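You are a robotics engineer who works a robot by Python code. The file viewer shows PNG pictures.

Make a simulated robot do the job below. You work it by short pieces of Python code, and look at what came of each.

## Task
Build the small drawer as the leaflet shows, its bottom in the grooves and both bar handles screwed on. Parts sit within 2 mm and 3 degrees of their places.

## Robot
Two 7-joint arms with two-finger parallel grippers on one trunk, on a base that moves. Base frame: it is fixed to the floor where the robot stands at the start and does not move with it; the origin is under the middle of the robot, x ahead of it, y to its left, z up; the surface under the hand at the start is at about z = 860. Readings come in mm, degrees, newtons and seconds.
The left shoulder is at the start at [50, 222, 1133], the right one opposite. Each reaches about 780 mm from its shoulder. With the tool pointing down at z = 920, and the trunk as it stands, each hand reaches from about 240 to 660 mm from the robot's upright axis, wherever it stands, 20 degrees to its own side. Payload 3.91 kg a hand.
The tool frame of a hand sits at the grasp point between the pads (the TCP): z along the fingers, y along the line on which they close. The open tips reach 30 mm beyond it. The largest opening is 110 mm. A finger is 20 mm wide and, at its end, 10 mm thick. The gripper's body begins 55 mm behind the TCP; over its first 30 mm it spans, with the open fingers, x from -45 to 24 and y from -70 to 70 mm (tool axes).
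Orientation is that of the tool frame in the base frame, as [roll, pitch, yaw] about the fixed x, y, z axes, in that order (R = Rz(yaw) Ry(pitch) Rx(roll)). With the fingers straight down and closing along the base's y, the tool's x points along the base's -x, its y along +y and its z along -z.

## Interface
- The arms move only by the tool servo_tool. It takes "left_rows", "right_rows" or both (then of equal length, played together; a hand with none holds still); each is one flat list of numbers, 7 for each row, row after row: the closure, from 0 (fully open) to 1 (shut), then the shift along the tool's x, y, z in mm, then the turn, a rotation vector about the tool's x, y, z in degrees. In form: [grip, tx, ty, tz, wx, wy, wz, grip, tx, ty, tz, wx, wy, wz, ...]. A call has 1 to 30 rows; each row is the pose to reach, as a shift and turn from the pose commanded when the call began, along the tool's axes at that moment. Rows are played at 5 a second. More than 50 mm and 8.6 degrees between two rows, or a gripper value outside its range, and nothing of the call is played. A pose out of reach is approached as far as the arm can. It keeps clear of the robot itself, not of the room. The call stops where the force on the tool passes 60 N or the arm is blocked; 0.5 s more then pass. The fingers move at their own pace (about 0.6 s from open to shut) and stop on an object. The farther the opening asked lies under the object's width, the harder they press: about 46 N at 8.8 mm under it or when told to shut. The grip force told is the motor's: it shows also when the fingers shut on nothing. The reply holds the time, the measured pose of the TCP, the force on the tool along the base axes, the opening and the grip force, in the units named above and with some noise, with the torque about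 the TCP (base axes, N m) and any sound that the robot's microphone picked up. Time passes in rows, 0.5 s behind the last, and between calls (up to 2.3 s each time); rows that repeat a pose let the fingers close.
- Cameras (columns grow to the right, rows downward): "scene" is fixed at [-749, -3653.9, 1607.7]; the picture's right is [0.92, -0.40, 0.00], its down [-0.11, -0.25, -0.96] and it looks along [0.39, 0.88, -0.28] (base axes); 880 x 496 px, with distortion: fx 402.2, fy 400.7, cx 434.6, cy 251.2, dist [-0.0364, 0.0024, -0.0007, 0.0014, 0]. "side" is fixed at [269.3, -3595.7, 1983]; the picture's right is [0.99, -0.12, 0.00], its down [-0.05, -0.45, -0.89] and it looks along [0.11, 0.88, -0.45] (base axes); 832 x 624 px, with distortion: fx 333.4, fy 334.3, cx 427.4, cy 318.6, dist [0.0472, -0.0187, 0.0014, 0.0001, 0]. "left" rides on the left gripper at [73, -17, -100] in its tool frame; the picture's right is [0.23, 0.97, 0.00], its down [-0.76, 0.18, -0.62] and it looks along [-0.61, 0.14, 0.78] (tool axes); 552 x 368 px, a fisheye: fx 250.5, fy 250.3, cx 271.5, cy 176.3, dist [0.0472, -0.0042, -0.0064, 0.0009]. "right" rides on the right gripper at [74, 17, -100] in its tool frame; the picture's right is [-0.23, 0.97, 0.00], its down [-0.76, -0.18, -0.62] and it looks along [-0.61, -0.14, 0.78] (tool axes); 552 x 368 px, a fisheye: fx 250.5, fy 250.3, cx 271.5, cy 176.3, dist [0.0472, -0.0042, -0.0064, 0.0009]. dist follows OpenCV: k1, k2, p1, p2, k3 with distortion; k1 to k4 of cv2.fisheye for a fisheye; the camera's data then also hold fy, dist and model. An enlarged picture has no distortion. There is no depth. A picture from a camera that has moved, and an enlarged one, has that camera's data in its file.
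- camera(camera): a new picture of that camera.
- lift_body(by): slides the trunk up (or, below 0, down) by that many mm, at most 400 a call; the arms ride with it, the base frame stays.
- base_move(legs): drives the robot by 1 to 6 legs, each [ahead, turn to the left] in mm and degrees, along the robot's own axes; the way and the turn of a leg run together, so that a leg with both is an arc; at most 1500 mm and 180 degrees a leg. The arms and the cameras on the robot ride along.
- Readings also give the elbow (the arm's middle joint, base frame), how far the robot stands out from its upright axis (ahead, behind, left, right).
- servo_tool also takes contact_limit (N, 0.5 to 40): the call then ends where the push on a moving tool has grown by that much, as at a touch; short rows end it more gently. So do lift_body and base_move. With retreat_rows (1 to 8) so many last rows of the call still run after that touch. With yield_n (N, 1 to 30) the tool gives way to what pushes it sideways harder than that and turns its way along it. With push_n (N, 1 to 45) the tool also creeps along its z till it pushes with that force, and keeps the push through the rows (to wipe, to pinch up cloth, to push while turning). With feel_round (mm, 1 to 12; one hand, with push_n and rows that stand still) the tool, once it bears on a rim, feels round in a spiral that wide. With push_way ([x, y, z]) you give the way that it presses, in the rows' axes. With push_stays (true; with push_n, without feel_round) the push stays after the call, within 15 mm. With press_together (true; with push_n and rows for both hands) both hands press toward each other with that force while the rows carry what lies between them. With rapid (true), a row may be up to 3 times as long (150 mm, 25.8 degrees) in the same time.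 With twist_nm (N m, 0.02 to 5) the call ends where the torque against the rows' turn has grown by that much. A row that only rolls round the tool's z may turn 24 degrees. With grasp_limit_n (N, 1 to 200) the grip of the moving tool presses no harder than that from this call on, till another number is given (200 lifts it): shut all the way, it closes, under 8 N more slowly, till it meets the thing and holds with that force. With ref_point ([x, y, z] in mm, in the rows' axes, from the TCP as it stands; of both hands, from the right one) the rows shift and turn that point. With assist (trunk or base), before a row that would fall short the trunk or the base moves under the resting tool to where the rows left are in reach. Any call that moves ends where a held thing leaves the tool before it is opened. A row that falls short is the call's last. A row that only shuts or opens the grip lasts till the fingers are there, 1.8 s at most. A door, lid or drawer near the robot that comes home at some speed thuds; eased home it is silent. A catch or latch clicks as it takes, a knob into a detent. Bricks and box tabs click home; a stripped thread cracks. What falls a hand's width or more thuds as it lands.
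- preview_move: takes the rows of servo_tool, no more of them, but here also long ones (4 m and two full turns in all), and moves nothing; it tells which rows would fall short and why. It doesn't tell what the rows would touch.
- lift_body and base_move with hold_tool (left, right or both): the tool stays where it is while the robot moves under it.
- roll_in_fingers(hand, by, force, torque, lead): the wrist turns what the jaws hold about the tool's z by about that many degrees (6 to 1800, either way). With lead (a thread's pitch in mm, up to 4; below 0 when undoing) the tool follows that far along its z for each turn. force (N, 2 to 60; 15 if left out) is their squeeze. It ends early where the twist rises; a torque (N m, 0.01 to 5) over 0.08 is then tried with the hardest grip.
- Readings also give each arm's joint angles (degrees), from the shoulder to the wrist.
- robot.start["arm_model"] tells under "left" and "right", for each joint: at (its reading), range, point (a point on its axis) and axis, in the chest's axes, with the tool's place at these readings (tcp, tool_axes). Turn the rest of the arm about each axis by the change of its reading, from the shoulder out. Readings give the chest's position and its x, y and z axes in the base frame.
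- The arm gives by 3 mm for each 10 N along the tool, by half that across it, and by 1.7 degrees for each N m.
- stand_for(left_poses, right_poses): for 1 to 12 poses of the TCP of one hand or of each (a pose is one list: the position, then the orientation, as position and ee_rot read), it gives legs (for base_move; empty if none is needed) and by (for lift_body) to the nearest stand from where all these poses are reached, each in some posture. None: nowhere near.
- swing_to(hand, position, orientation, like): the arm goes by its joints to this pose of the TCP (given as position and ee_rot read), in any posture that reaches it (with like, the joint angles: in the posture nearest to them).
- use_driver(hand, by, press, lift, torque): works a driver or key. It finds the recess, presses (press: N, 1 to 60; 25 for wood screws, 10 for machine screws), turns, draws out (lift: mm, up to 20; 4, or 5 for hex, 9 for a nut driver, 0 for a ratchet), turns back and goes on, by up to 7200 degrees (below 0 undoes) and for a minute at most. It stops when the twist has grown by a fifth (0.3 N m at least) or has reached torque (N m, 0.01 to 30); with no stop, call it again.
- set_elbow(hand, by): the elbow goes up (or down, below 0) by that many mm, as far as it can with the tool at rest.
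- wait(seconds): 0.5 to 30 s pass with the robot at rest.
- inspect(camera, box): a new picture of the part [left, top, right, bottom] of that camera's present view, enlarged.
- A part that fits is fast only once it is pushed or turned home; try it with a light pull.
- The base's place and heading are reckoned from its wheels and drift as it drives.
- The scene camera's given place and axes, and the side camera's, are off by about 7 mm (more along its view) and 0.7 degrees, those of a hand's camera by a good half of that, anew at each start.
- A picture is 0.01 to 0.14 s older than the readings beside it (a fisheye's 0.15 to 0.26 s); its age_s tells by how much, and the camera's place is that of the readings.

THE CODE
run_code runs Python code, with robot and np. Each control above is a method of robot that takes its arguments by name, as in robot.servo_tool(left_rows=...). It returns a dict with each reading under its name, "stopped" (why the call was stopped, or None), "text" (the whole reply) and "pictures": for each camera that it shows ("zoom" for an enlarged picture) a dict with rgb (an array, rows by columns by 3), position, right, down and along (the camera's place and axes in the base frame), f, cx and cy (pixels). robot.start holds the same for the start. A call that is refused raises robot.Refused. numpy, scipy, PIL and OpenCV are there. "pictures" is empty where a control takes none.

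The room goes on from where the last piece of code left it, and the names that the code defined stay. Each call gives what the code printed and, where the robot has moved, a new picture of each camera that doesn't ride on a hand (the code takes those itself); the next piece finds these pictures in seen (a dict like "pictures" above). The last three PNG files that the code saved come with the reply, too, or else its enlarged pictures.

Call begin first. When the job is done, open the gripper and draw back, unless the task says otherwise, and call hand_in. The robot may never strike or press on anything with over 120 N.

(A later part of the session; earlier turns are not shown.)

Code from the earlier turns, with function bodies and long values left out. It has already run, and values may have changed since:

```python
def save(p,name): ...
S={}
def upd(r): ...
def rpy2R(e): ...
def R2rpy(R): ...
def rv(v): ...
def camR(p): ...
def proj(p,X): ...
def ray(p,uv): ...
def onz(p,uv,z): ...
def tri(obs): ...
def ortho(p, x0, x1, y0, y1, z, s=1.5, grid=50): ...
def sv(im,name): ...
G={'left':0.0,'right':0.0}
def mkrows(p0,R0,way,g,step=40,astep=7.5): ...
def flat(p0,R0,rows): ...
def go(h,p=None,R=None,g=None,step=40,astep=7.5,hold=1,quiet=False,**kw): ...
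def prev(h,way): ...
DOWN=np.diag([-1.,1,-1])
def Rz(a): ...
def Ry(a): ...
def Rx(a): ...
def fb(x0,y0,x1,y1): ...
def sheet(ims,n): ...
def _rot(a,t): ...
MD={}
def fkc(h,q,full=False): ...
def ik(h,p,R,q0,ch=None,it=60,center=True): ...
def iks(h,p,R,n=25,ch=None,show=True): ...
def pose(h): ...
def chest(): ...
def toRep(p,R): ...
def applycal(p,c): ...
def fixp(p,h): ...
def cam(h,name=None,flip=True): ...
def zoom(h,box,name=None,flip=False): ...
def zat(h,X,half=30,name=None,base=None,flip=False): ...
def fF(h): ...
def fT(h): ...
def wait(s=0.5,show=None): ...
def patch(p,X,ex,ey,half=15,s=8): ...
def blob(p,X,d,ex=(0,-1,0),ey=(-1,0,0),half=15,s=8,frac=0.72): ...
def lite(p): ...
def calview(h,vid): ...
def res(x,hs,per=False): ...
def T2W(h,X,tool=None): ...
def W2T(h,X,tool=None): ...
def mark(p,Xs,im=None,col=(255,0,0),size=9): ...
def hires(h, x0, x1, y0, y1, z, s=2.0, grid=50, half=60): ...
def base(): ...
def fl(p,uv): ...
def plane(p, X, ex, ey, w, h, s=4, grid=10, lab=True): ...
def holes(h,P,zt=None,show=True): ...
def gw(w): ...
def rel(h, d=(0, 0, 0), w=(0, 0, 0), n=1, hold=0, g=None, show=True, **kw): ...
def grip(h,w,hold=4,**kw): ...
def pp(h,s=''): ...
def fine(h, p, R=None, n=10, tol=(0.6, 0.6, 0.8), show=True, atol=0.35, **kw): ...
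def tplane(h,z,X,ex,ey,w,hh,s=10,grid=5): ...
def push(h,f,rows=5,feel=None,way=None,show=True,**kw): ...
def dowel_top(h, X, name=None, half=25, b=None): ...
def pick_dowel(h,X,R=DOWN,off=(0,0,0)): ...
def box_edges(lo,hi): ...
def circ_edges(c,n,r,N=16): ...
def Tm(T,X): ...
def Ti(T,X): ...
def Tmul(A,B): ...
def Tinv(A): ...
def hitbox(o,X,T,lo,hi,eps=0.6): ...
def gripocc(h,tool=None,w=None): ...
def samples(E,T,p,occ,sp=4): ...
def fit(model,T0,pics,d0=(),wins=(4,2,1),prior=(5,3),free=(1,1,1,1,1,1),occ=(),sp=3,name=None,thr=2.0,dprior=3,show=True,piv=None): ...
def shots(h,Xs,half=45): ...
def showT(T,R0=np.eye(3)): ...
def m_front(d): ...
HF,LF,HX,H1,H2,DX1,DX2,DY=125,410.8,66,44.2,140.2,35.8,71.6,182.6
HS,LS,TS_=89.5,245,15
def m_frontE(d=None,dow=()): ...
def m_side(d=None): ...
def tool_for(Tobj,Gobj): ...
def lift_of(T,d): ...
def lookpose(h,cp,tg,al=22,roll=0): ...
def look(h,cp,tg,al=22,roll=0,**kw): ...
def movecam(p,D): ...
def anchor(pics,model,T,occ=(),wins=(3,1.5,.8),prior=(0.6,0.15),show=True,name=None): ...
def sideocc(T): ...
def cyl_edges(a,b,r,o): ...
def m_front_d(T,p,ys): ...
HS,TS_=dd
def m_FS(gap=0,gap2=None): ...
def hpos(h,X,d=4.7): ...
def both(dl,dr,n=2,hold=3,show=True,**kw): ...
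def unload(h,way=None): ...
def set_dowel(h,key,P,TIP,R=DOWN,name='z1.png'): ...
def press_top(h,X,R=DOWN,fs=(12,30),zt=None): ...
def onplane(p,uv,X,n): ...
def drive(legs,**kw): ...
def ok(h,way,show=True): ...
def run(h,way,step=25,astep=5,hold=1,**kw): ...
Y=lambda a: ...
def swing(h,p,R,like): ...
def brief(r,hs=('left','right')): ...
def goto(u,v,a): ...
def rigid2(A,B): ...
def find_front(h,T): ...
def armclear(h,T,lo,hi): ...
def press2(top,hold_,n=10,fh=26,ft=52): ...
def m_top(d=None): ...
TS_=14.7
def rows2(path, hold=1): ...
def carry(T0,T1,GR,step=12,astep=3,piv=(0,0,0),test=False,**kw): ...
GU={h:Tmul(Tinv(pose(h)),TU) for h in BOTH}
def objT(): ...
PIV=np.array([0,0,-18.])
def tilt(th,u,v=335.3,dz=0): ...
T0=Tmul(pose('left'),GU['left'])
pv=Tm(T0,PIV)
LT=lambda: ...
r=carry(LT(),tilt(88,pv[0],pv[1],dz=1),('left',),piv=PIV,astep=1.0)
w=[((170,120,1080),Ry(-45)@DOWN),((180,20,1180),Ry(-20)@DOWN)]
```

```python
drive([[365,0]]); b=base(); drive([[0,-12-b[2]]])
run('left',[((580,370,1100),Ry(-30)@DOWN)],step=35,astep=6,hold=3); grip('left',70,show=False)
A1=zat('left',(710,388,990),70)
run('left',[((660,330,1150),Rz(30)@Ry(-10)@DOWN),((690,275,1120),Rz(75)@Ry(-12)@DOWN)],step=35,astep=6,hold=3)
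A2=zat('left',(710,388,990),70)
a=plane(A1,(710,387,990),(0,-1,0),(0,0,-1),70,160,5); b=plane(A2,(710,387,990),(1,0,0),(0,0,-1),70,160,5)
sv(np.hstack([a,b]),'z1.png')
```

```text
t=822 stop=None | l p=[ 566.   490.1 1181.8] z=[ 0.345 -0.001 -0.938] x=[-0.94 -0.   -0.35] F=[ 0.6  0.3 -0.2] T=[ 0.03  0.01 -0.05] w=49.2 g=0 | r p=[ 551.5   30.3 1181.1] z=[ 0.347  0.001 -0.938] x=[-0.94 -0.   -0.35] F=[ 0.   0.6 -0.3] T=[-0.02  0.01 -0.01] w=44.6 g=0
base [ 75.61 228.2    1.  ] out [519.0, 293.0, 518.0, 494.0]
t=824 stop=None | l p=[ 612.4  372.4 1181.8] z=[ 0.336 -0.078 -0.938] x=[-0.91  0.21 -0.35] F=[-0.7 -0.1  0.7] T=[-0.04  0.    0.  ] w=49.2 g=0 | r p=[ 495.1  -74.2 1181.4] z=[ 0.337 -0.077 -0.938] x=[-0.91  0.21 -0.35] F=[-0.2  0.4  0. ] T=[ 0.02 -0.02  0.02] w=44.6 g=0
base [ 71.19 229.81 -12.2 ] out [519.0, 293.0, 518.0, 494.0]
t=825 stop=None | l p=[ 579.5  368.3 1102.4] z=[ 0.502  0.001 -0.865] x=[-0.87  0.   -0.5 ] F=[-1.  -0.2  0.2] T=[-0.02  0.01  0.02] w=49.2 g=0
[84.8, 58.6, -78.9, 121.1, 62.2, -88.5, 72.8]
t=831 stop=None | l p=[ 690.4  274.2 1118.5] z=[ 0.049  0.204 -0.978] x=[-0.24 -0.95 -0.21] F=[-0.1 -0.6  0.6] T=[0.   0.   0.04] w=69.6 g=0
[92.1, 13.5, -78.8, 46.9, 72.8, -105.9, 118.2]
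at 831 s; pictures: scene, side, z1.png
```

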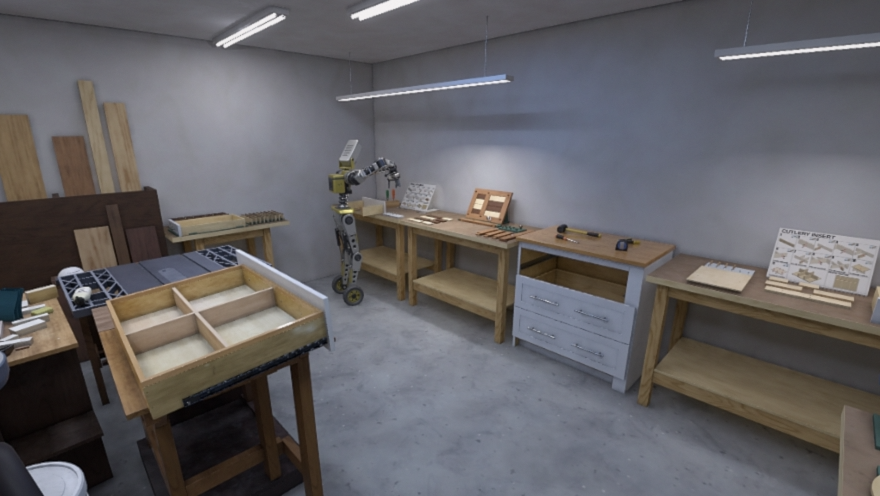

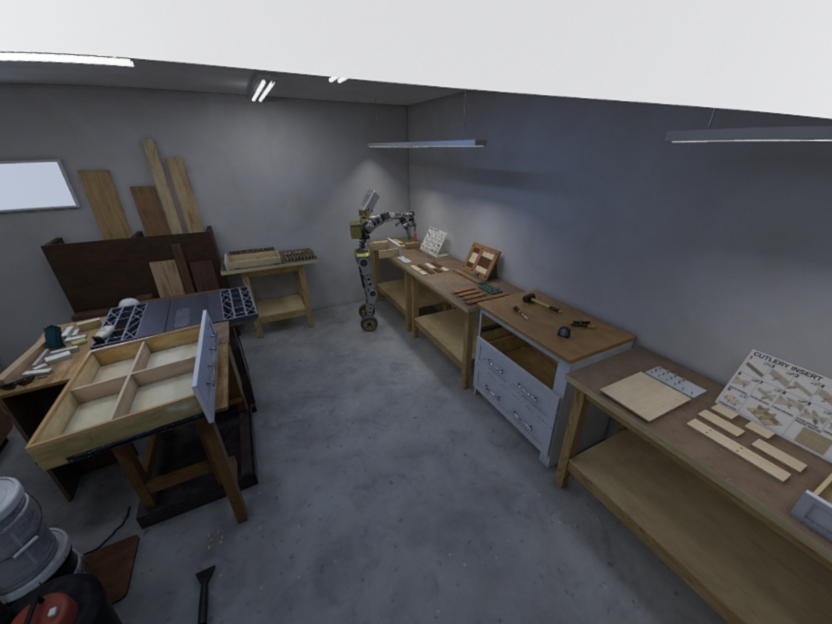

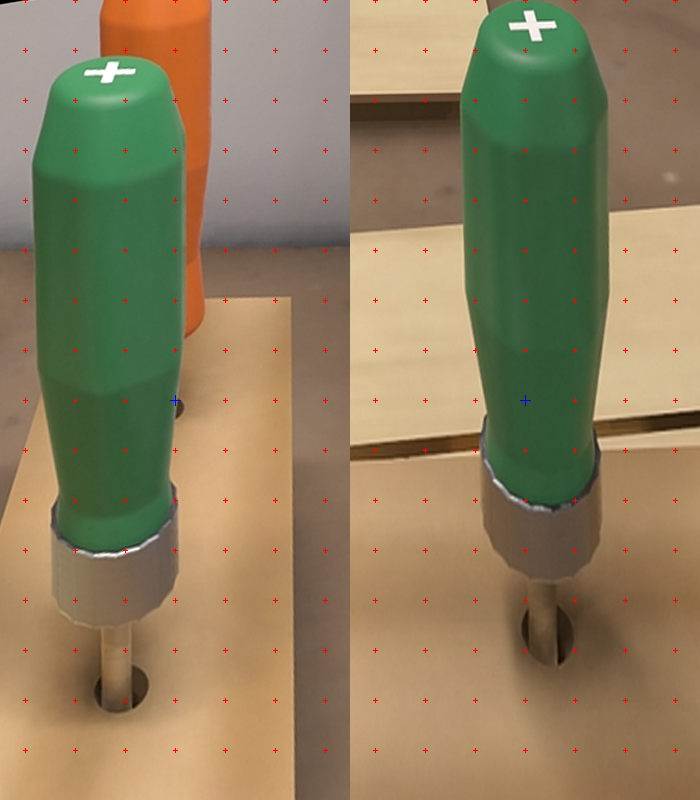

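```python
def pl2uv(p,X,ex,ey,w,h,s,px): return (p,proj(p,np.array(X,float)+((px[0]+.5)/s-w/2)*np.array(ex,float)+((px[1]+.5)/s-h/2)*np.array(ey,float))[0])
f1=lambda px:pl2uv(A1,(710,387,990),(0,-1,0),(0,0,-1),70,160,5,px); f2=lambda px:pl2uv(A2,(710,387,990),(1,0,0),(0,0,-1),70,160,5,(px[0]-350,px[1]))
top,e1=tri([f1((110,72)),f2((532,25))]); sh,e2=tri([f1((117,690)),f2((542,635))]); ho,e3=tri([f1((121,688)),f2((547,632))]); print(top,e1,sh,e2,ho,e3)
DRV=dict(top=top,hole=ho); ax=(sh-top)/np.linalg.norm(sh-top); print(ax)
def aimR(z,xh):
    z=np.array(z,float)/np.linalg.norm(z); x=np.array(xh,float); x=x-z*(x@z); x/=np.linalg.norm(x); return np.stack([x,np.cross(z,x),z],1)
Rd=aimR(ax,(-1,0,0)); off=Rd@[0,1.1,0]
run('left',[((680,330,1150),Rz(30)@DOWN),(top-ax*60-off,Rd)],step=35,astep=6,hold=2); grip('left',55,show=False)
fine('left',top-ax*36-off,Rd,tol=(0.8,0.8,2))
z=zat('left',top,60); sv(mark(z,[top,T2W('left',(0,1.1,36))])[::-1,::-1].copy(),'z1.png')
```

```text
[ 713.35  400.88 1054.86] [0.74, 0.74] [715.39 399.49 927.01] [0.02, 0.02] [716.22 399.18 927.22] [0.59, 0.59]
[ 0.02 -0.01 -1.  ]
t=835 stop=None | l p=[ 713.1  401.1 1114.3] z=[ 0.017 -0.007 -1.   ] x=[-1.   -0.   -0.02] F=[-0.3  0.   0. ] T=[ 0.02  0.03 -0.03] w=69.6 g=0
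[90.1, 32.9, -74.9, 51.2, 80.4, -100.7, 29.5]
tries 0 t=837 stop=None | l p=[ 713.   400.5 1089.8] z=[ 0.017 -0.007 -1.   ] x=[-1.   -0.   -0.02] F=[-1.  -0.6 -0.2] T=[ 0.02 -0.03 -0.01] w=54.8 g=0
at 837 s; pictures: scene, side, z1.png
```

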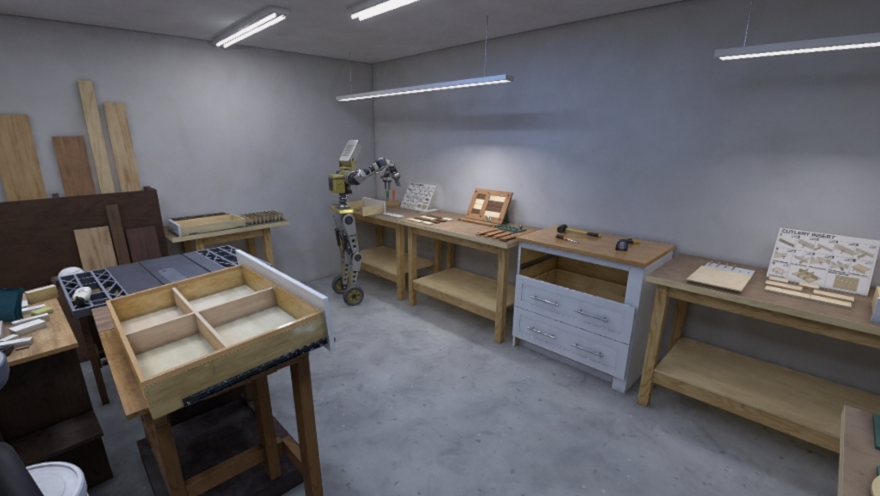

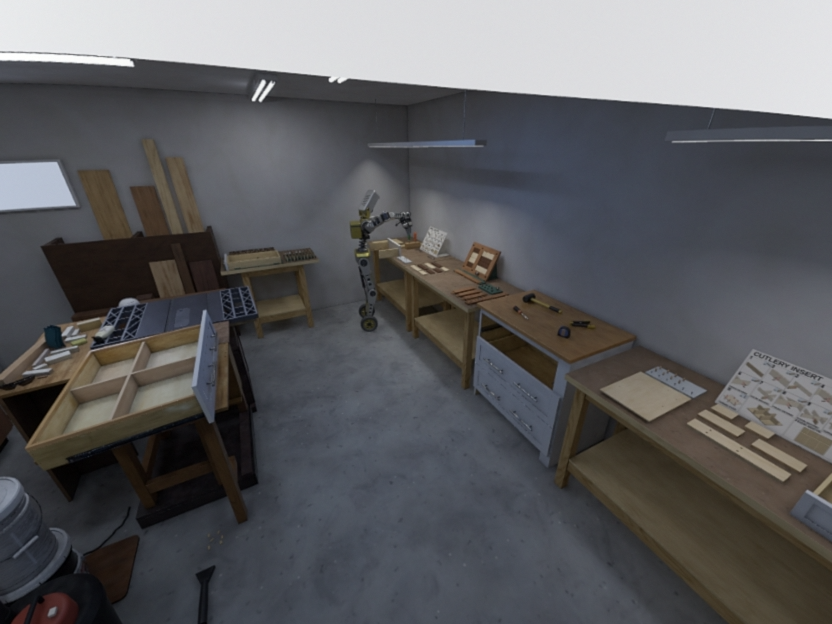

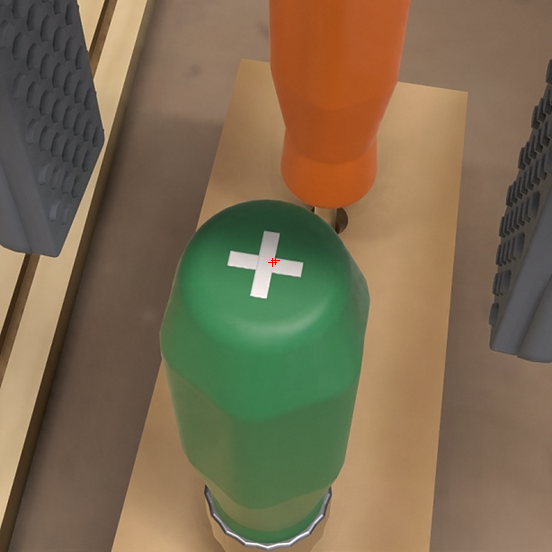

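```python
top=top+[-0.2,1.1,0]
fine('left',top+ax*18-off,Rd,tol=(0.4,0.7,1.5),n=14)
grip('left',0,hold=5); DRV['grip']=pose('left'); DRV['base']=base()
rel('left',-ax*85,n=10,hold=1,contact_limit=10)
w=[((600,380,1190),DOWN),((470,300,1180),Ry(-10)@DOWN)]
if ok('left',w): run('left',w,hold=3)
tip0=T2W('left',(0,0,172))
look('right',tip0+[-60,-260,60],tip0+[0,0,40]); 
R1=shots('right',[tip0,T2W('left',(0,0,70))],45)
sv(sheet([mark(p,T2W('left',[(0,0,z) for z in range(0,200,10)]))[::-1,::-1] for p in R1]+[mark(zat('left',tip0,25),T2W('left',[(0,1.1,z) for z in range(100,200,10)]))[::-1,::-1]],3),'z1.png')
```

```text
tries 1 t=839 stop=None | l p=[ 713.3  400.2 1036.1] z=[ 0.019 -0.009 -1.   ] x=[-1.   -0.   -0.02] F=[0.2 0.  0.3] T=[ 0.03 -0.01  0.  ] w=54.8 g=0
t=840 stop=None | l p=[ 713.3  400.1 1036.1] z=[ 0.019 -0.009 -1.   ] x=[-1.   -0.   -0.02] F=[-1.1 -0.2 -0.4] T=[ 0.01 -0.    0.02] w=26.9 g=46
t=844 stop=None | l p=[ 711.6  400.5 1121.4] z=[ 0.019 -0.009 -1.   ] x=[-1.   -0.   -0.02] F=[-0.4 -0.1 -1.3] T=[ 0.01 -0.03  0.03] w=26.9 g=46
every row is in reach
t=848 stop=None | l p=[ 469.2  299.9 1180.5] z=[ 0.17   0.005 -0.985] x=[-0.99 -0.   -0.17] F=[ 0.3  0.5 -0.6] T=[-0.01  0.03  0.  ] w=26.9 g=46
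[105.3, 44.0, -80.4, 119.9, 99.9, -101.9, 88.8]
short right
at 851 s; pictures: scene, side, z1.png
```

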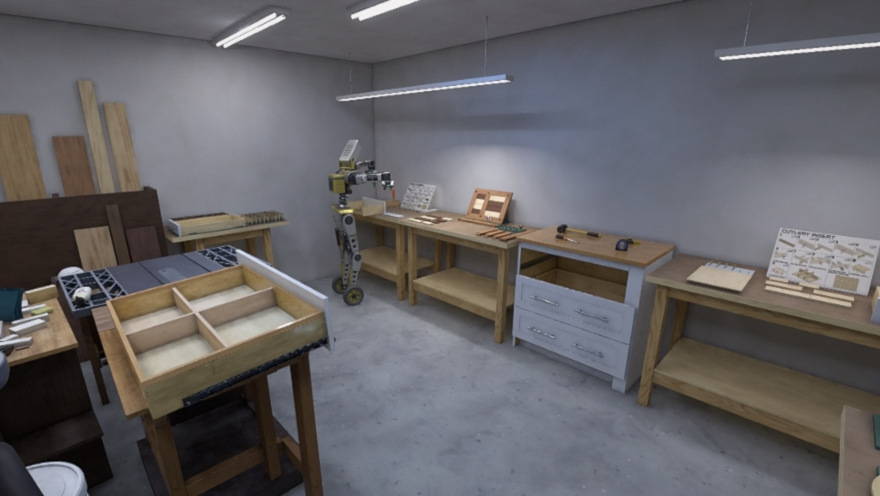

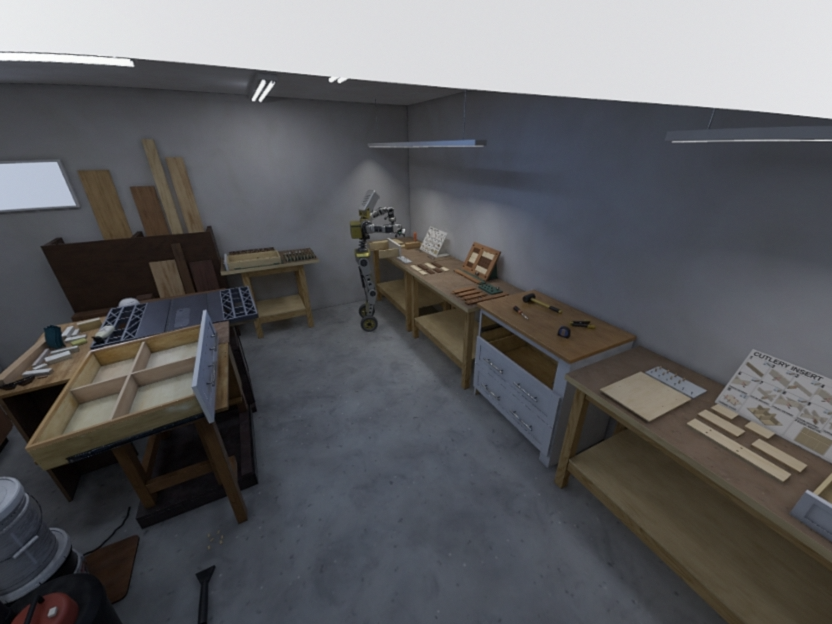

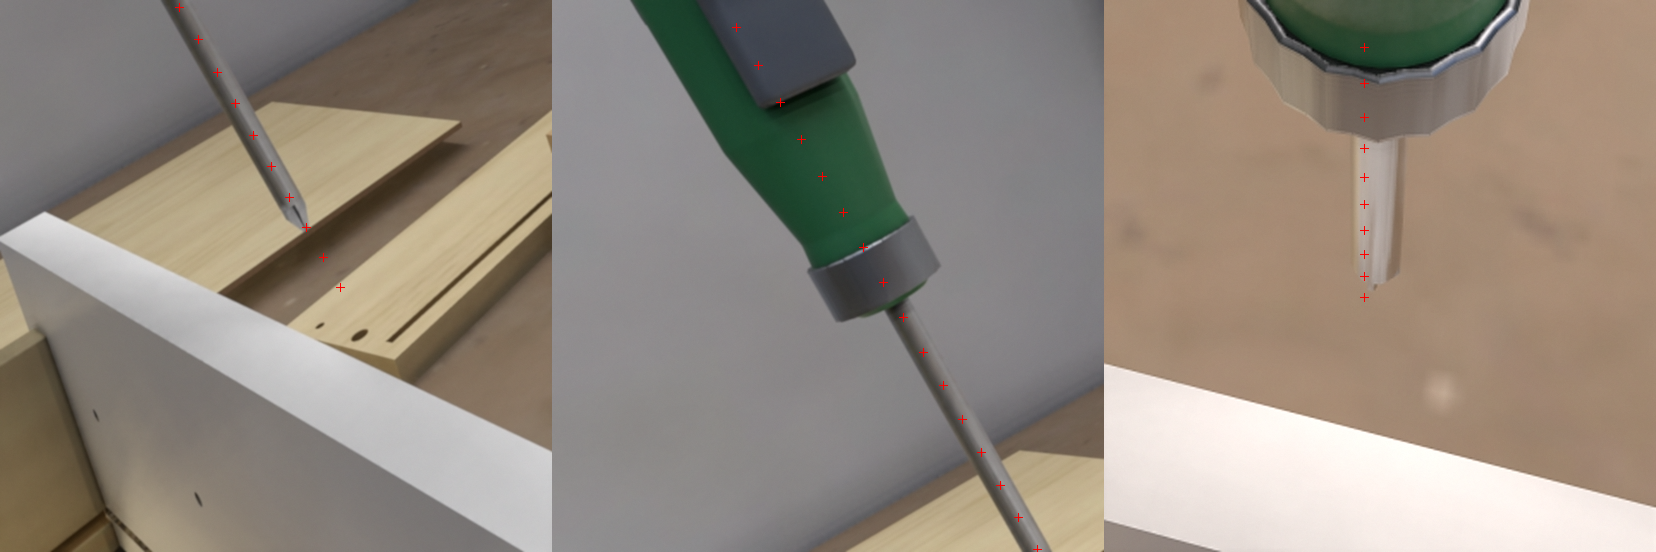

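```python
def roll(h,a,hold=2,**kw):
    n=int(np.ceil(abs(a)/20)); rows=[]
    for i in list(range(1,n+1))+[n]*hold: rows+=[float(G[h]),0,0,0,0,0,float(a*i/n)]
    return upd(robot.servo_tool(**{h+'_rows':rows},**kw))
def shaft(h,p,tool,z0=100,z1=160,r=3.0,T0=None):
    T=T0 or tool; o=Ti(T,p['position']); E=cyl_edges((0,0,z0),(0,0,z1),r,o)
    return lambda d=None:E
ims=[]
for a in (0,90,90,-270):
    if a: roll('left',a)
    T=pose('left'); P=shots('right',[T2W('left',(0,0,130))],45)
    T1=fit(shaft('left',P[0],T),T,P,wins=(4,2,1),prior=(3,2),sp=1.5,piv=Tm(T,(0,0,130)),show=False)
    print(S['left_joint angles'][6],'at z=0',Ti(T,Tm(T1,(0,0,0))),'at tip',Ti(T,Tm(T1,(0,0,170))),'view',Ti(T,P[0]['position']).round(0))
    ims.append(mark(P[0],Tm(T1,[(0,0,z) for z in range(70,180,10)]))[::-1,::-1])
roll('left',90); sv(sheet(ims,4),'z1.png')
```

```text
88.9 at z=0 [-3.04  8.03  0.32] at tip [ -2.28   8.24 170.32] view [  89. -296.   34.]
-1.1 at z=0 [10.84  2.42  0.15] at tip [ 11.07   1.49 170.15] view [-295.  -90.   35.]
-91.0 at z=0 [ 2.54 -8.41  0.32] at tip [  2.59  -8.32 170.32] view [-90. 295.  34.]
171.7 at z=0 [-5.87 -3.18  0.26] at tip [ -6.22  -2.16 170.26] view [297.  88.  35.]
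at 860 s; pictures: scene, side
```

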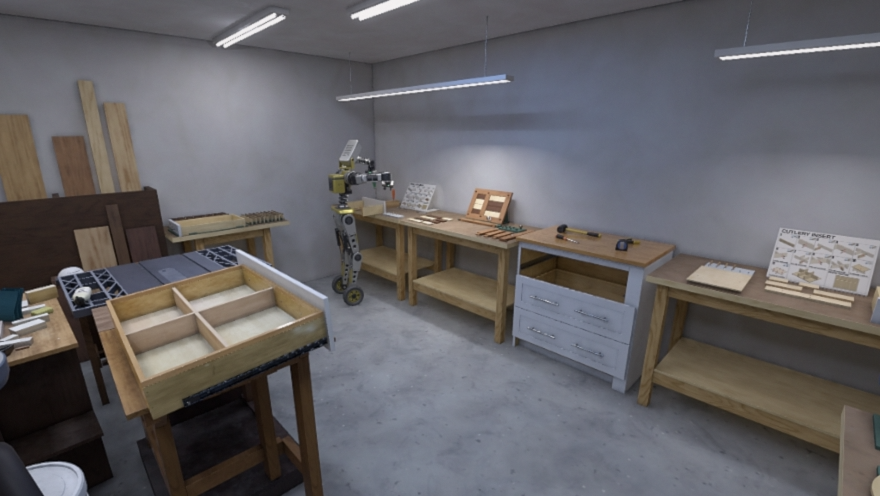

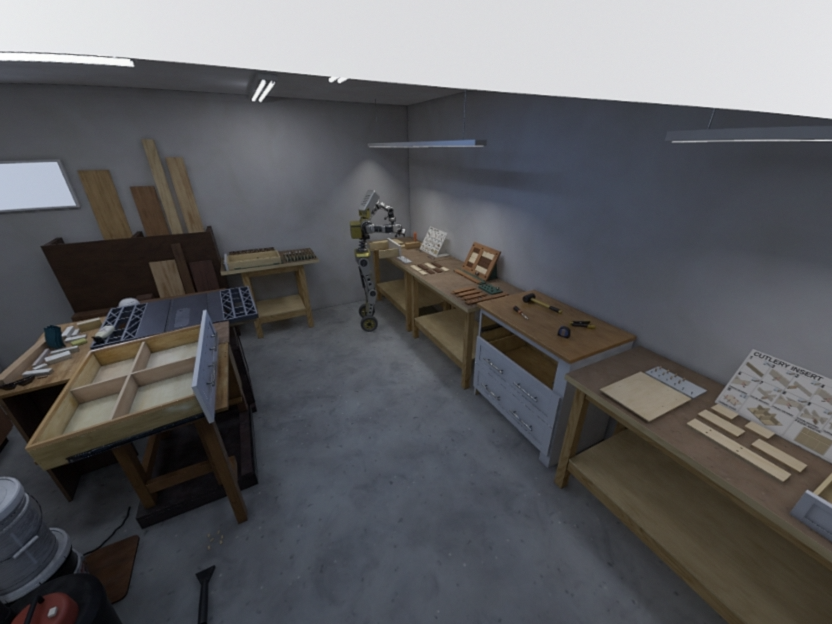

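```python
z=zat('left',T2W('left',(0,0,172)),15); sv(z['rgb'],'z3.png'); ZT=z
run('left',[((450,540,1230),Ry(-15)@DOWN)],step=35,astep=6)
RU=Ry(-90)
def m_U(d=None):
    E=m_frontE()
    for y in(-DY,DY): E+=[e for e in box_edges((0,y-TS_/2,0),(HS,y+TS_/2,LS))]
    return E
def Uocc(T): return [(T,(0,-LF/2,-18),(HF,LF/2,0)),(T,(0,-DY-TS_/2,0),(HS,-DY+TS_/2,LS)),(T,(0,DY-TS_/2,0),(HS,DY+TS_/2,LS))]
TU=(np.array([469,337,858.8]),RU)
run('right',[((400,150,1100),Ry(-30)@DOWN)],step=35,astep=6)
look('right',(270,260,1080),(469,260,925))
P=shots('right',Tm(TU,[(60,-160,10),(60,-50,0),(60,100,0)]),60)
TU=fit(m_U,TU,P,occ=Uocc(TU),free=(1,1,1,0,0,1),wins=(8,4,2,1),prior=(10,2),name='f.png'); showT(TU,RU)
```

```text
t=862 stop=None | l p=[ 452.8  538.6 1230.3] z=[ 0.264 -0.001 -0.965] x=[-0.96  0.   -0.26] F=[-0.9 -0.7 -0.5] T=[-0.04 -0.01  0.02] w=26.9 g=46
[141.0, 89.9, -101.4, 124.9, 102.0, -111.9, 48.2]
t=864 stop=None | r p=[ 399.3  149.2 1098.5] z=[ 0.502 -0.001 -0.865] x=[-0.87 -0.   -0.5 ] F=[ 0.2 -0.7  0.2] T=[-0.03  0.01  0.01] w=44.6 g=0
[107.3, 18.8, -98.6, 132.7, -109.7, 83.5, -75.5]
fit n=337 med=0.15 in0.4=85% dx [2.89 1.11 0.3 ] dw [ 0.    0.   -0.96] dims []
T [471.89 338.11 859.1 ] [ 0.    0.   -0.96]
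at 866 s; pictures: scene, side, z3.png, f.png
```

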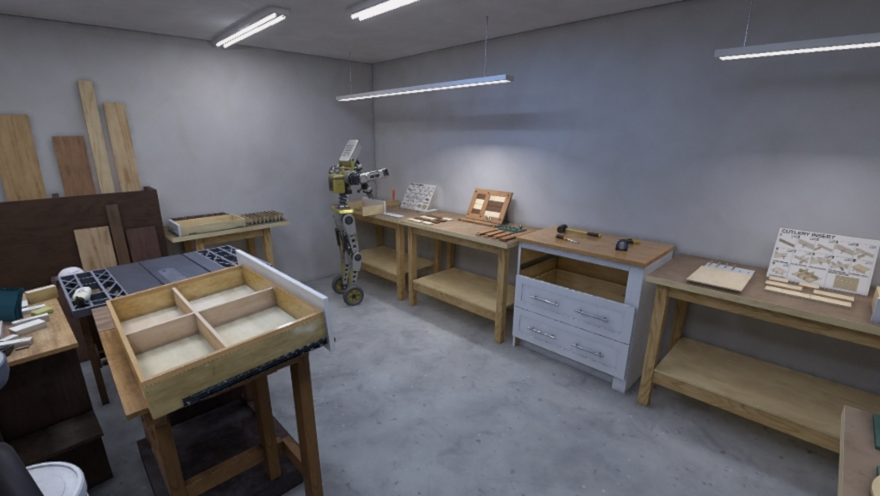

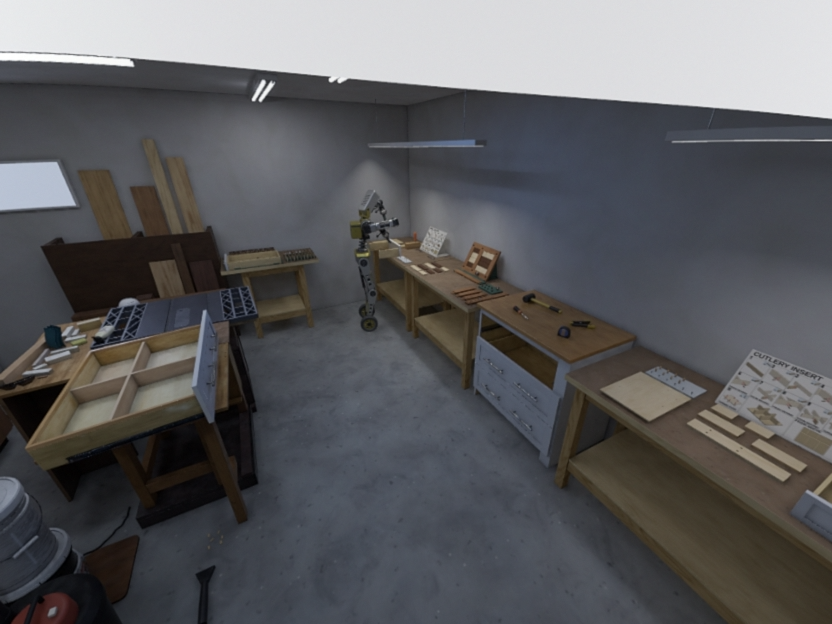

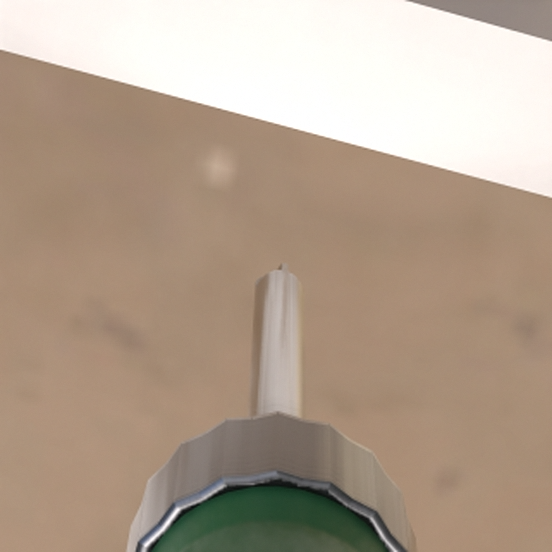

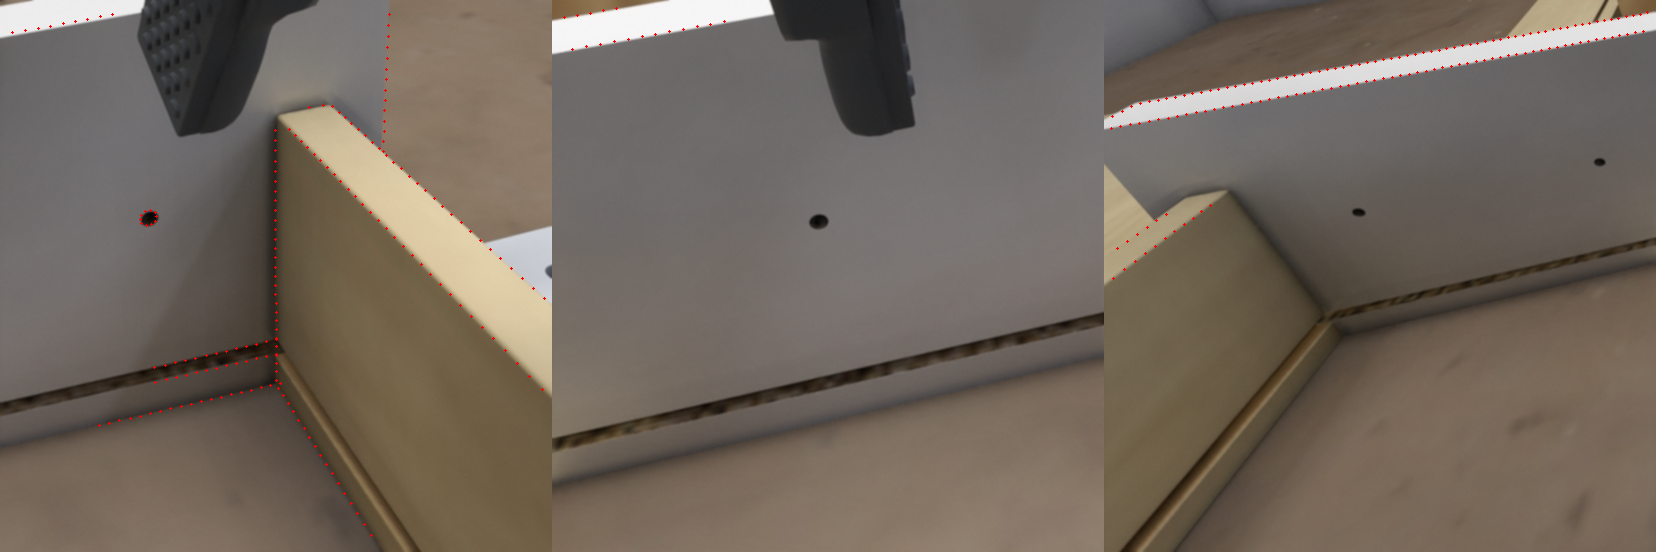

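```python
import inspect as _insp
names='upd gw pose chest base toRep brief wait aimR go fine rel grip roll push unload both press2 press_top pick_dowel set_dowel run ok prev swing iks ik fkc armclear drive goto carry rows2 cam zoom zat shots look lookpose hires ortho plane tplane pl2uv mark sheet sv proj ray onz onplane tri fl blob holes dowel_top T2W W2T Tm Ti Tmul Tinv tool_for showT fit anchor box_edges circ_edges cyl_edges gripocc m_frontE m_side m_top m_U Uocc'.split()
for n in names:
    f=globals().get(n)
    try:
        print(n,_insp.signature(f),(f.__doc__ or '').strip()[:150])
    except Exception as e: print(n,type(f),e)
```

```text
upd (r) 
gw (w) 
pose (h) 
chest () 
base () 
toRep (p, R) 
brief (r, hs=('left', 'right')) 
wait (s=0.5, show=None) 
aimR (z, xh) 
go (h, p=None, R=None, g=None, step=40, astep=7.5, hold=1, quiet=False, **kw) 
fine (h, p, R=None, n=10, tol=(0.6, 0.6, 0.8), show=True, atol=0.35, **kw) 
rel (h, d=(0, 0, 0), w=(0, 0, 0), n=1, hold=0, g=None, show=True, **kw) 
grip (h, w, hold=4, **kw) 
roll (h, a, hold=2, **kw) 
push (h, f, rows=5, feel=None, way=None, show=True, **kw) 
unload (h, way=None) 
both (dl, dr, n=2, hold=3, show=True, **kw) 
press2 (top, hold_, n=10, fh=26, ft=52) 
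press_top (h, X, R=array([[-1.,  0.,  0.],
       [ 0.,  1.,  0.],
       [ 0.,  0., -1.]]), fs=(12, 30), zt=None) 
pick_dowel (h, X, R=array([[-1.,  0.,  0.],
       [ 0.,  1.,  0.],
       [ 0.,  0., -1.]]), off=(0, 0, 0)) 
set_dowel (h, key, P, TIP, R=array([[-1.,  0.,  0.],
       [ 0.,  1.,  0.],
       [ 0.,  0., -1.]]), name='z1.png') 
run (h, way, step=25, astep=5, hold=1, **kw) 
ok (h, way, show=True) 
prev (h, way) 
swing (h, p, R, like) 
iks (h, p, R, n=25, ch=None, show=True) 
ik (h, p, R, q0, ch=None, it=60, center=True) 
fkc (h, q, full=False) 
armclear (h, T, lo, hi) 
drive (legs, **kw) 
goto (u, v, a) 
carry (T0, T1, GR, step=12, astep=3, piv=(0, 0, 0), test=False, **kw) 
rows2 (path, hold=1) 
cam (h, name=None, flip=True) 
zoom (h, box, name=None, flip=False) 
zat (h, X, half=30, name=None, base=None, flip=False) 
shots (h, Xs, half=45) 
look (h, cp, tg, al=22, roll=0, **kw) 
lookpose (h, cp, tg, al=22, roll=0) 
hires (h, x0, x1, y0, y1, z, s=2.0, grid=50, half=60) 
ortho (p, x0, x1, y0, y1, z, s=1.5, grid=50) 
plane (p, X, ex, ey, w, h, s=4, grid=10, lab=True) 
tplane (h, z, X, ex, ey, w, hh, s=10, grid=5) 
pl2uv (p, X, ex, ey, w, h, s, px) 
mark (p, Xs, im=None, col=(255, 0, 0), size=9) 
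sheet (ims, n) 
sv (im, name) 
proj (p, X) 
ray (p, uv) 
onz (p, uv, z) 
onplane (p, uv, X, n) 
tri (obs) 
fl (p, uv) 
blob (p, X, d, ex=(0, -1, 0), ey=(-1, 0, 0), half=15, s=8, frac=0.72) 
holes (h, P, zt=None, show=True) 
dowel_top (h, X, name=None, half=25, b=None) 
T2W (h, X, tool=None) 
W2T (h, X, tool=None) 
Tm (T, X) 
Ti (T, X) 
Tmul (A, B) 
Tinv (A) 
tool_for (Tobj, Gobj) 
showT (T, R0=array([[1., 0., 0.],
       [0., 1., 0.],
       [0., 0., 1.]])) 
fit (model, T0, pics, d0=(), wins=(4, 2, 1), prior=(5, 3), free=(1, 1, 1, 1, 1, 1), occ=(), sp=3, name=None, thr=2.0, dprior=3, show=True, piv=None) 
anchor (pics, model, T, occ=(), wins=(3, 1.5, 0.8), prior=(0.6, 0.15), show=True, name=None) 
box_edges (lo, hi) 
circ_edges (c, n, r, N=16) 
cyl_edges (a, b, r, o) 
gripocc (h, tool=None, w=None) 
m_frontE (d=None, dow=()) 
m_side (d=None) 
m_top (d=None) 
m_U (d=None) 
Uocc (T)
at 866 s; pictures: none, as the robot has not moved
```

```python
import dis
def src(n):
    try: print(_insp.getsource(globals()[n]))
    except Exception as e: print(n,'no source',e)
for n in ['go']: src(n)
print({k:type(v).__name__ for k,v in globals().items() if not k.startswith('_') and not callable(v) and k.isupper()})
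print(S.keys())
print(S['text'])
```

```text
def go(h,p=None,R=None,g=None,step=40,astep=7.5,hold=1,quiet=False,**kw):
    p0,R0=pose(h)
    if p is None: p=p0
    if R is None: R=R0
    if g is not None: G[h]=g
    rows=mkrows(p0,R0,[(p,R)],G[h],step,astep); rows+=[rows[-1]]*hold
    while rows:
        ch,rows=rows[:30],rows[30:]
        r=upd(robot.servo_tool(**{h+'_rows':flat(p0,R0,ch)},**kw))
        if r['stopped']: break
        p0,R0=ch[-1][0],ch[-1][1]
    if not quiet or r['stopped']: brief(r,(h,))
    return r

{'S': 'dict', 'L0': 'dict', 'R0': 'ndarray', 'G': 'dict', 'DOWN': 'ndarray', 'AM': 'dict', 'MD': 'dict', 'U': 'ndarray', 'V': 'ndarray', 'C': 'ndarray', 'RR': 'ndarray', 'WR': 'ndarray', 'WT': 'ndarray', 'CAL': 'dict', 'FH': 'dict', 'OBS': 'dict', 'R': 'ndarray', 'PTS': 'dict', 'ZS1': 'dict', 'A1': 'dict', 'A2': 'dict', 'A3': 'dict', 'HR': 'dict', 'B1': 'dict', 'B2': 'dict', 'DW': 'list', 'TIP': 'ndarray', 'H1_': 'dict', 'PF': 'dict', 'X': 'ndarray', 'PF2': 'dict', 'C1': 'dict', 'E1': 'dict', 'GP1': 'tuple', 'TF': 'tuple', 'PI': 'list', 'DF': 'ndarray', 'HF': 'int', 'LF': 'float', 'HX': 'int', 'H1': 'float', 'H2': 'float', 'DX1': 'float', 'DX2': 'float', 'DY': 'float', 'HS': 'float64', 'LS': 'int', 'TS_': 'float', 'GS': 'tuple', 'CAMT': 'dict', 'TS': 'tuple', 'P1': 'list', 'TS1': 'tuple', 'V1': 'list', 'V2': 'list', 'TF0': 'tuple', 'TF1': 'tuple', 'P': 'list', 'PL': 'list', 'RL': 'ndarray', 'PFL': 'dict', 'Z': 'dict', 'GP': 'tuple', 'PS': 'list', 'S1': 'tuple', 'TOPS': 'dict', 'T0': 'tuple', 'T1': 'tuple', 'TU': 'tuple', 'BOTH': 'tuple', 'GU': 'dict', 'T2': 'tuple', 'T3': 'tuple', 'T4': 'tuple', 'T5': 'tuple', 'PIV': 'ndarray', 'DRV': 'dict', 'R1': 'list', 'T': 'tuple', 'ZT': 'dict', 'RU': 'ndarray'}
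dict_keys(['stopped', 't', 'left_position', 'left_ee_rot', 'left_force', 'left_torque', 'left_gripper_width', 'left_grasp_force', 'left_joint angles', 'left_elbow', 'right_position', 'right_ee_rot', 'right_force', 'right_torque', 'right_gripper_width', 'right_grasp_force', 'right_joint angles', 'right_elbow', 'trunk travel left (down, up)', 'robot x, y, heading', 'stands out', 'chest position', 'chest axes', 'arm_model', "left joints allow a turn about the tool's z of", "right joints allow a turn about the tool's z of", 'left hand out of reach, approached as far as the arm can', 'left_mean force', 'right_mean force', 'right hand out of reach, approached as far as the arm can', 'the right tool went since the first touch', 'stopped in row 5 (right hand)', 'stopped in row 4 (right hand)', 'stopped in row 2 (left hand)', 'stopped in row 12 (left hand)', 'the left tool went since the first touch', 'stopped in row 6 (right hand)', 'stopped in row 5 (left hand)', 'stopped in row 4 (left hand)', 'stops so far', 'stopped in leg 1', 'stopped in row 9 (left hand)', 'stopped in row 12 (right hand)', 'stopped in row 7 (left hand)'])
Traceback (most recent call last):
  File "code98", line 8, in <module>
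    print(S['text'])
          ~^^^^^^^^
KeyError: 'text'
at 866 s; pictures: none, as the robot has not moved
```

```python
r=wait(0.5,('left','right'))
print(S['left_joint angles'],S['right_joint angles'],base(),S['trunk travel left (down, up)'],chest())
zoom('side',[340,215,420,285],'z1.png')
a=cam('left');b=cam('right')
sv(np.hstack([a['rgb'][::-1,::-1],b['rgb'][::-1,::-1]]),'z2.png')
for h in G: print(h,MD[h]['rg'].tolist())
```

```text
t=866 stop=None | l p=[ 452.8  538.4 1230.1] z=[ 0.264 -0.    -0.965] x=[-0.96  0.   -0.26] F=[-0.8 -0.  -1.3] T=[ 0.02  0.05 -0.02] w=26.9 g=46 | r p=[ 383.3  242.3 1032.5] z=[ 0.495  0.002 -0.869] x=[-0.87 -0.   -0.5 ] F=[0.5 0.8 0. ] T=[-0.02 -0.   -0.01] w=44.6 g=0
[141.0, 89.9, -101.4, 124.9, 102.0, -111.8, 48.3] [98.8, -3.9, -104.3, 120.6, -117.7, 85.0, -63.5] [ 71.23 229.9  -12.2 ] [-485.0, -2.0] (array([  73.12,  229.54, 1243.2 ]), array([[ 0.98,  0.21,  0.  ],
       [-0.21,  0.98,  0.  ],
       [ 0.  ,  0.  ,  1.  ]]))
left [[-66.0, 170.0], [-23.0, 147.0], [-147.0, 147.0], [2.0, 144.0], [-164.0, 164.0], [-115.0, 115.0], [-172.0, 172.0]]
right [[-66.0, 170.0], [-23.0, 147.0], [-147.0, 147.0], [2.0, 144.0], [-164.0, 164.0], [-115.0, 115.0], [-172.0, 172.0]]
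at 866 s; pictures: scene, side, z1.png, z2.png
```

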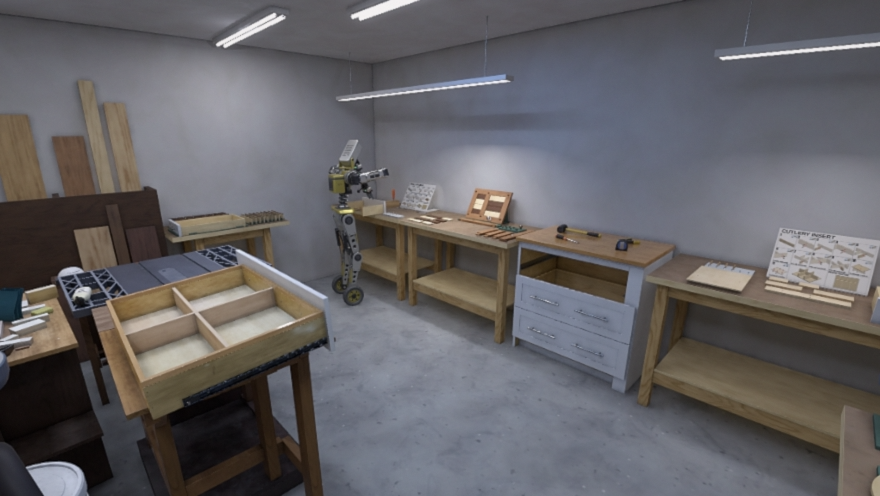

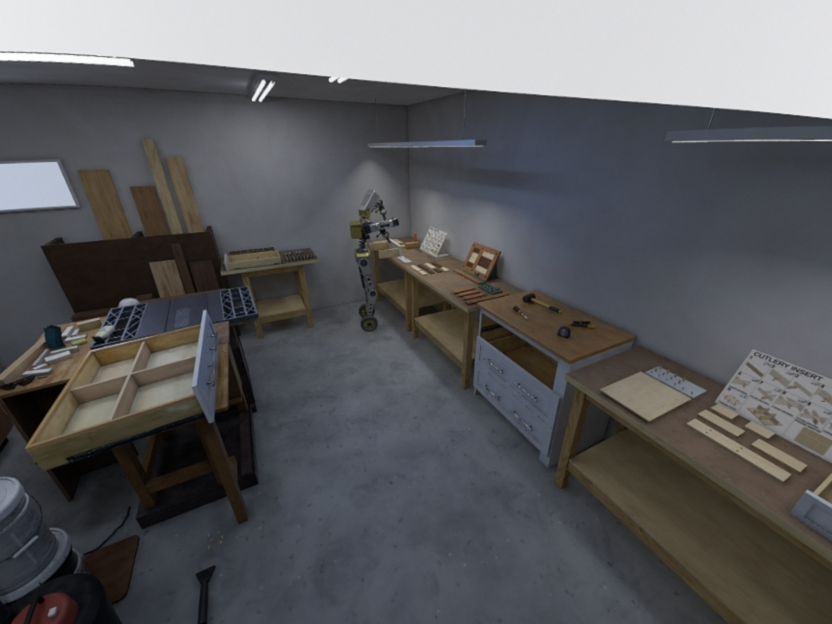

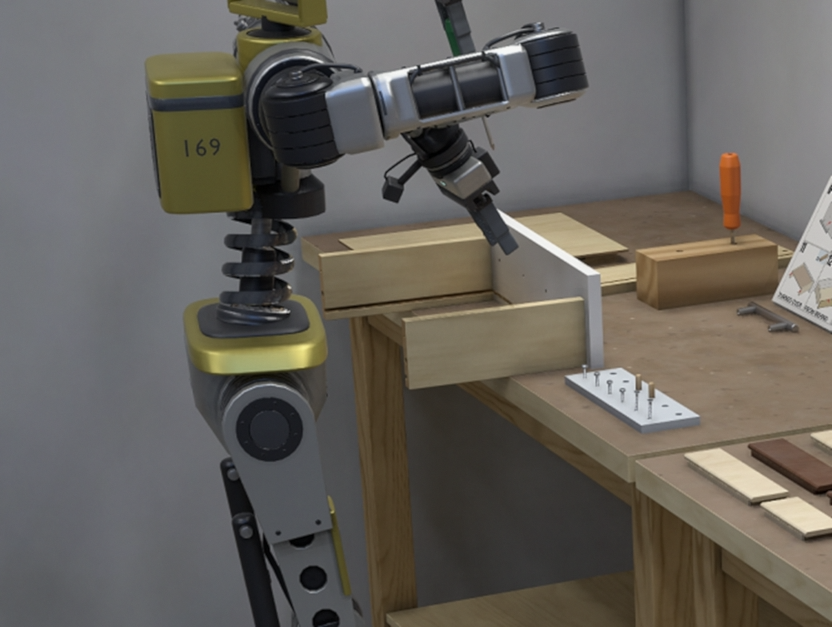

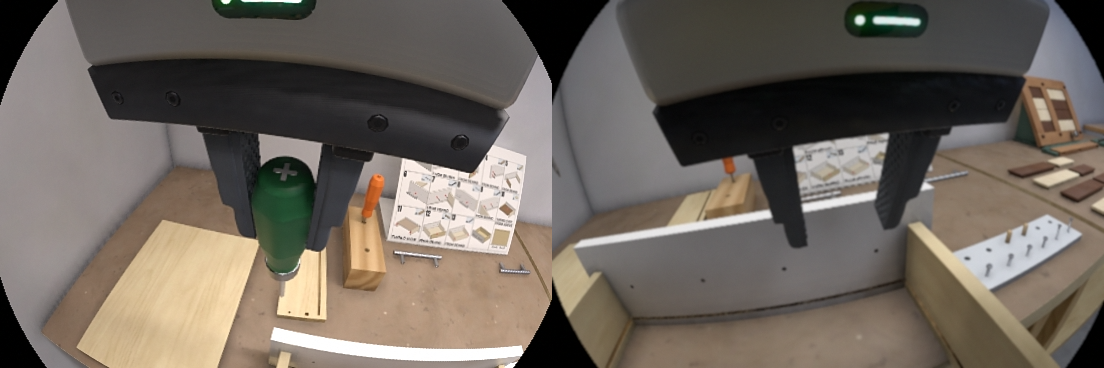

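```python
RP=Rz(-90)@Ry(45)@DOWN; RI=Ry(-45)@DOWN
for nm,p,R in (('pick',(435,50,910),RP),('pick-60',(420,55,910),Rz(-120)@Ry(45)@DOWN),('pick-45',(420,55,910),Rz(-135)@Ry(45)@DOWN),('pick0',(415,69,910),Rz(180)@Ry(45)@DOWN),('ins1',(440,198,945),RI),('ins2',(440,294,945),RI),('ins4',(440,478,945),RI)):
    print(nm,np.round(R[:,2],2),np.round(R[:,0],2)); iks('right',p,R,n=20)
```

```text
pick [-0.    0.71 -0.71] [-0.    0.71  0.71]
   right [ 61.  49. -88.  97. 113. -50. 106.] margin 47 elbow [ 213. -242. 1139.]
   right [  70.   48. -101.   97.  -58.   44.  -78.] margin 46 elbow [ 227. -243. 1166.]
   right [ 33.  41. -50.  97. -88.  71. -69.] margin 44 elbow [ 174. -207. 1054.]
   right [ 31.  39. -46.  97.  89. -74. 111.] margin 41 elbow [ 170. -199. 1044.]
pick-60 [ 0.35  0.61 -0.71] [0.35 0.61 0.71]
   right [  32.   54.  -62.  115. -110.   42.  -26.] margin 29 elbow [ 134. -245. 1086.]
   right [  10.   39.  -31.  115. -116.   62.  -36.] margin 29 elbow [  94. -185. 1011.]
   right [  68.   56. -105.  115. -108.   22.  -13.] margin 29 elbow [ 189. -264. 1169.]
   right [  4.  29. -20. 115.  59. -72. 138.] margin 29 elbow [  82. -140.  981.]
   right [  94.   46. -138.  115.   24.   -5. -132.] margin 9 elbow [ 246. -243. 1242.]
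pick-45 [ 0.5   0.5  -0.71] [0.5  0.5  0.71]
   right [  71.   55. -113.  121.   26.  -25. -136.] margin 23 elbow [ 197. -262. 1176.]
   right [  43.   57.  -80.  121. -139.   34.   16.] margin 23 elbow [ 148. -257. 1114.]
   right [   3.   37.  -30.  121. -133.   59.  -18.] margin 23 elbow [  71. -170. 1000.]
   right [ -5.  15. -12. 121.  41. -75. 144.] margin 23 elbow [ 52. -70. 955.]
pick0 [ 0.71 -0.   -0.71] [ 0.71 -0.    0.71]
   right [  19.   36.  -65.  128.   -6.  -78. -119.] margin 16 elbow [ 131. -175. 1010.]
   right [ 44.  41. -90. 128.  -1. -79. -98.] margin 16 elbow [ 199. -207. 1070.]
   right [-24. -19. -15. 128. -14. -63. 166.] margin 4 elbow [  4. 123. 980.]
ins1 [ 0.71  0.   -0.71] [-0.71  0.   -0.71]
   right [  3.  -4. -53. 116. -27. -85.  34.] margin 19 elbow [111.  30. 948.]
   right [  88.    0. -123.  116. -150.   82.  -57.] margin 14 elbow [ 369.  -45. 1221.]
   right [   4.   -3.  -53.  116.  153.   85. -145.] margin 11 elbow [114.  27. 948.]
ins2 [ 0.71  0.   -0.71] [-0.71  0.   -0.71]
   right [ 23.  -9. -74. 100. -20. -94.  59.] margin 14 elbow [206.  42. 978.]
   right [  80.  -15. -116.  100. -147.   87.  -63.] margin 8 elbow [ 367.   34. 1188.]
   right [   9.  -15.  -63.  100.  147.   87. -135.] margin 8 elbow [145.  83. 965.]
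ins4 [ 0.71  0.   -0.71] [-0.71  0.   -0.71]
at 866 s; pictures: none, as the robot has not moved
```

```python
RP=Rz(-100)@Ry(45)@DOWN
p,R=pose('right')
way=[(p+[0,-20,50],R),((420,90,1085),R)]
if ok('right',way): run('right',way)
G['right']=gw(24)
way=[((430,20,1010),RP)]
if ok('right',way): run('right',way)
```

```text
every row is in reach
t=870 stop=None | r p=[ 420.1   89.9 1084.1] z=[ 0.497  0.004 -0.868] x=[-0.87 -0.   -0.5 ] F=[ 0.2 -0.5  0.8] T=[ 0.04 -0.03  0.03] w=44.6 g=0
[106.2, 32.3, -103.3, 134.4, -113.8, 77.6, -85.9]
every row is in reach
t=875 stop=None | r p=[ 428.9   19.7 1010.3] z=[ 0.129  0.698 -0.705] x=[0.13 0.69 0.71] F=[ 0.6 -0.1 -0.7] T=[-0.    0.02  0.01] w=23.8 g=0
[76.1, 61.5, -92.6, 111.6, -63.8, 48.0, -58.3]
at 875 s; pictures: scene, side
```

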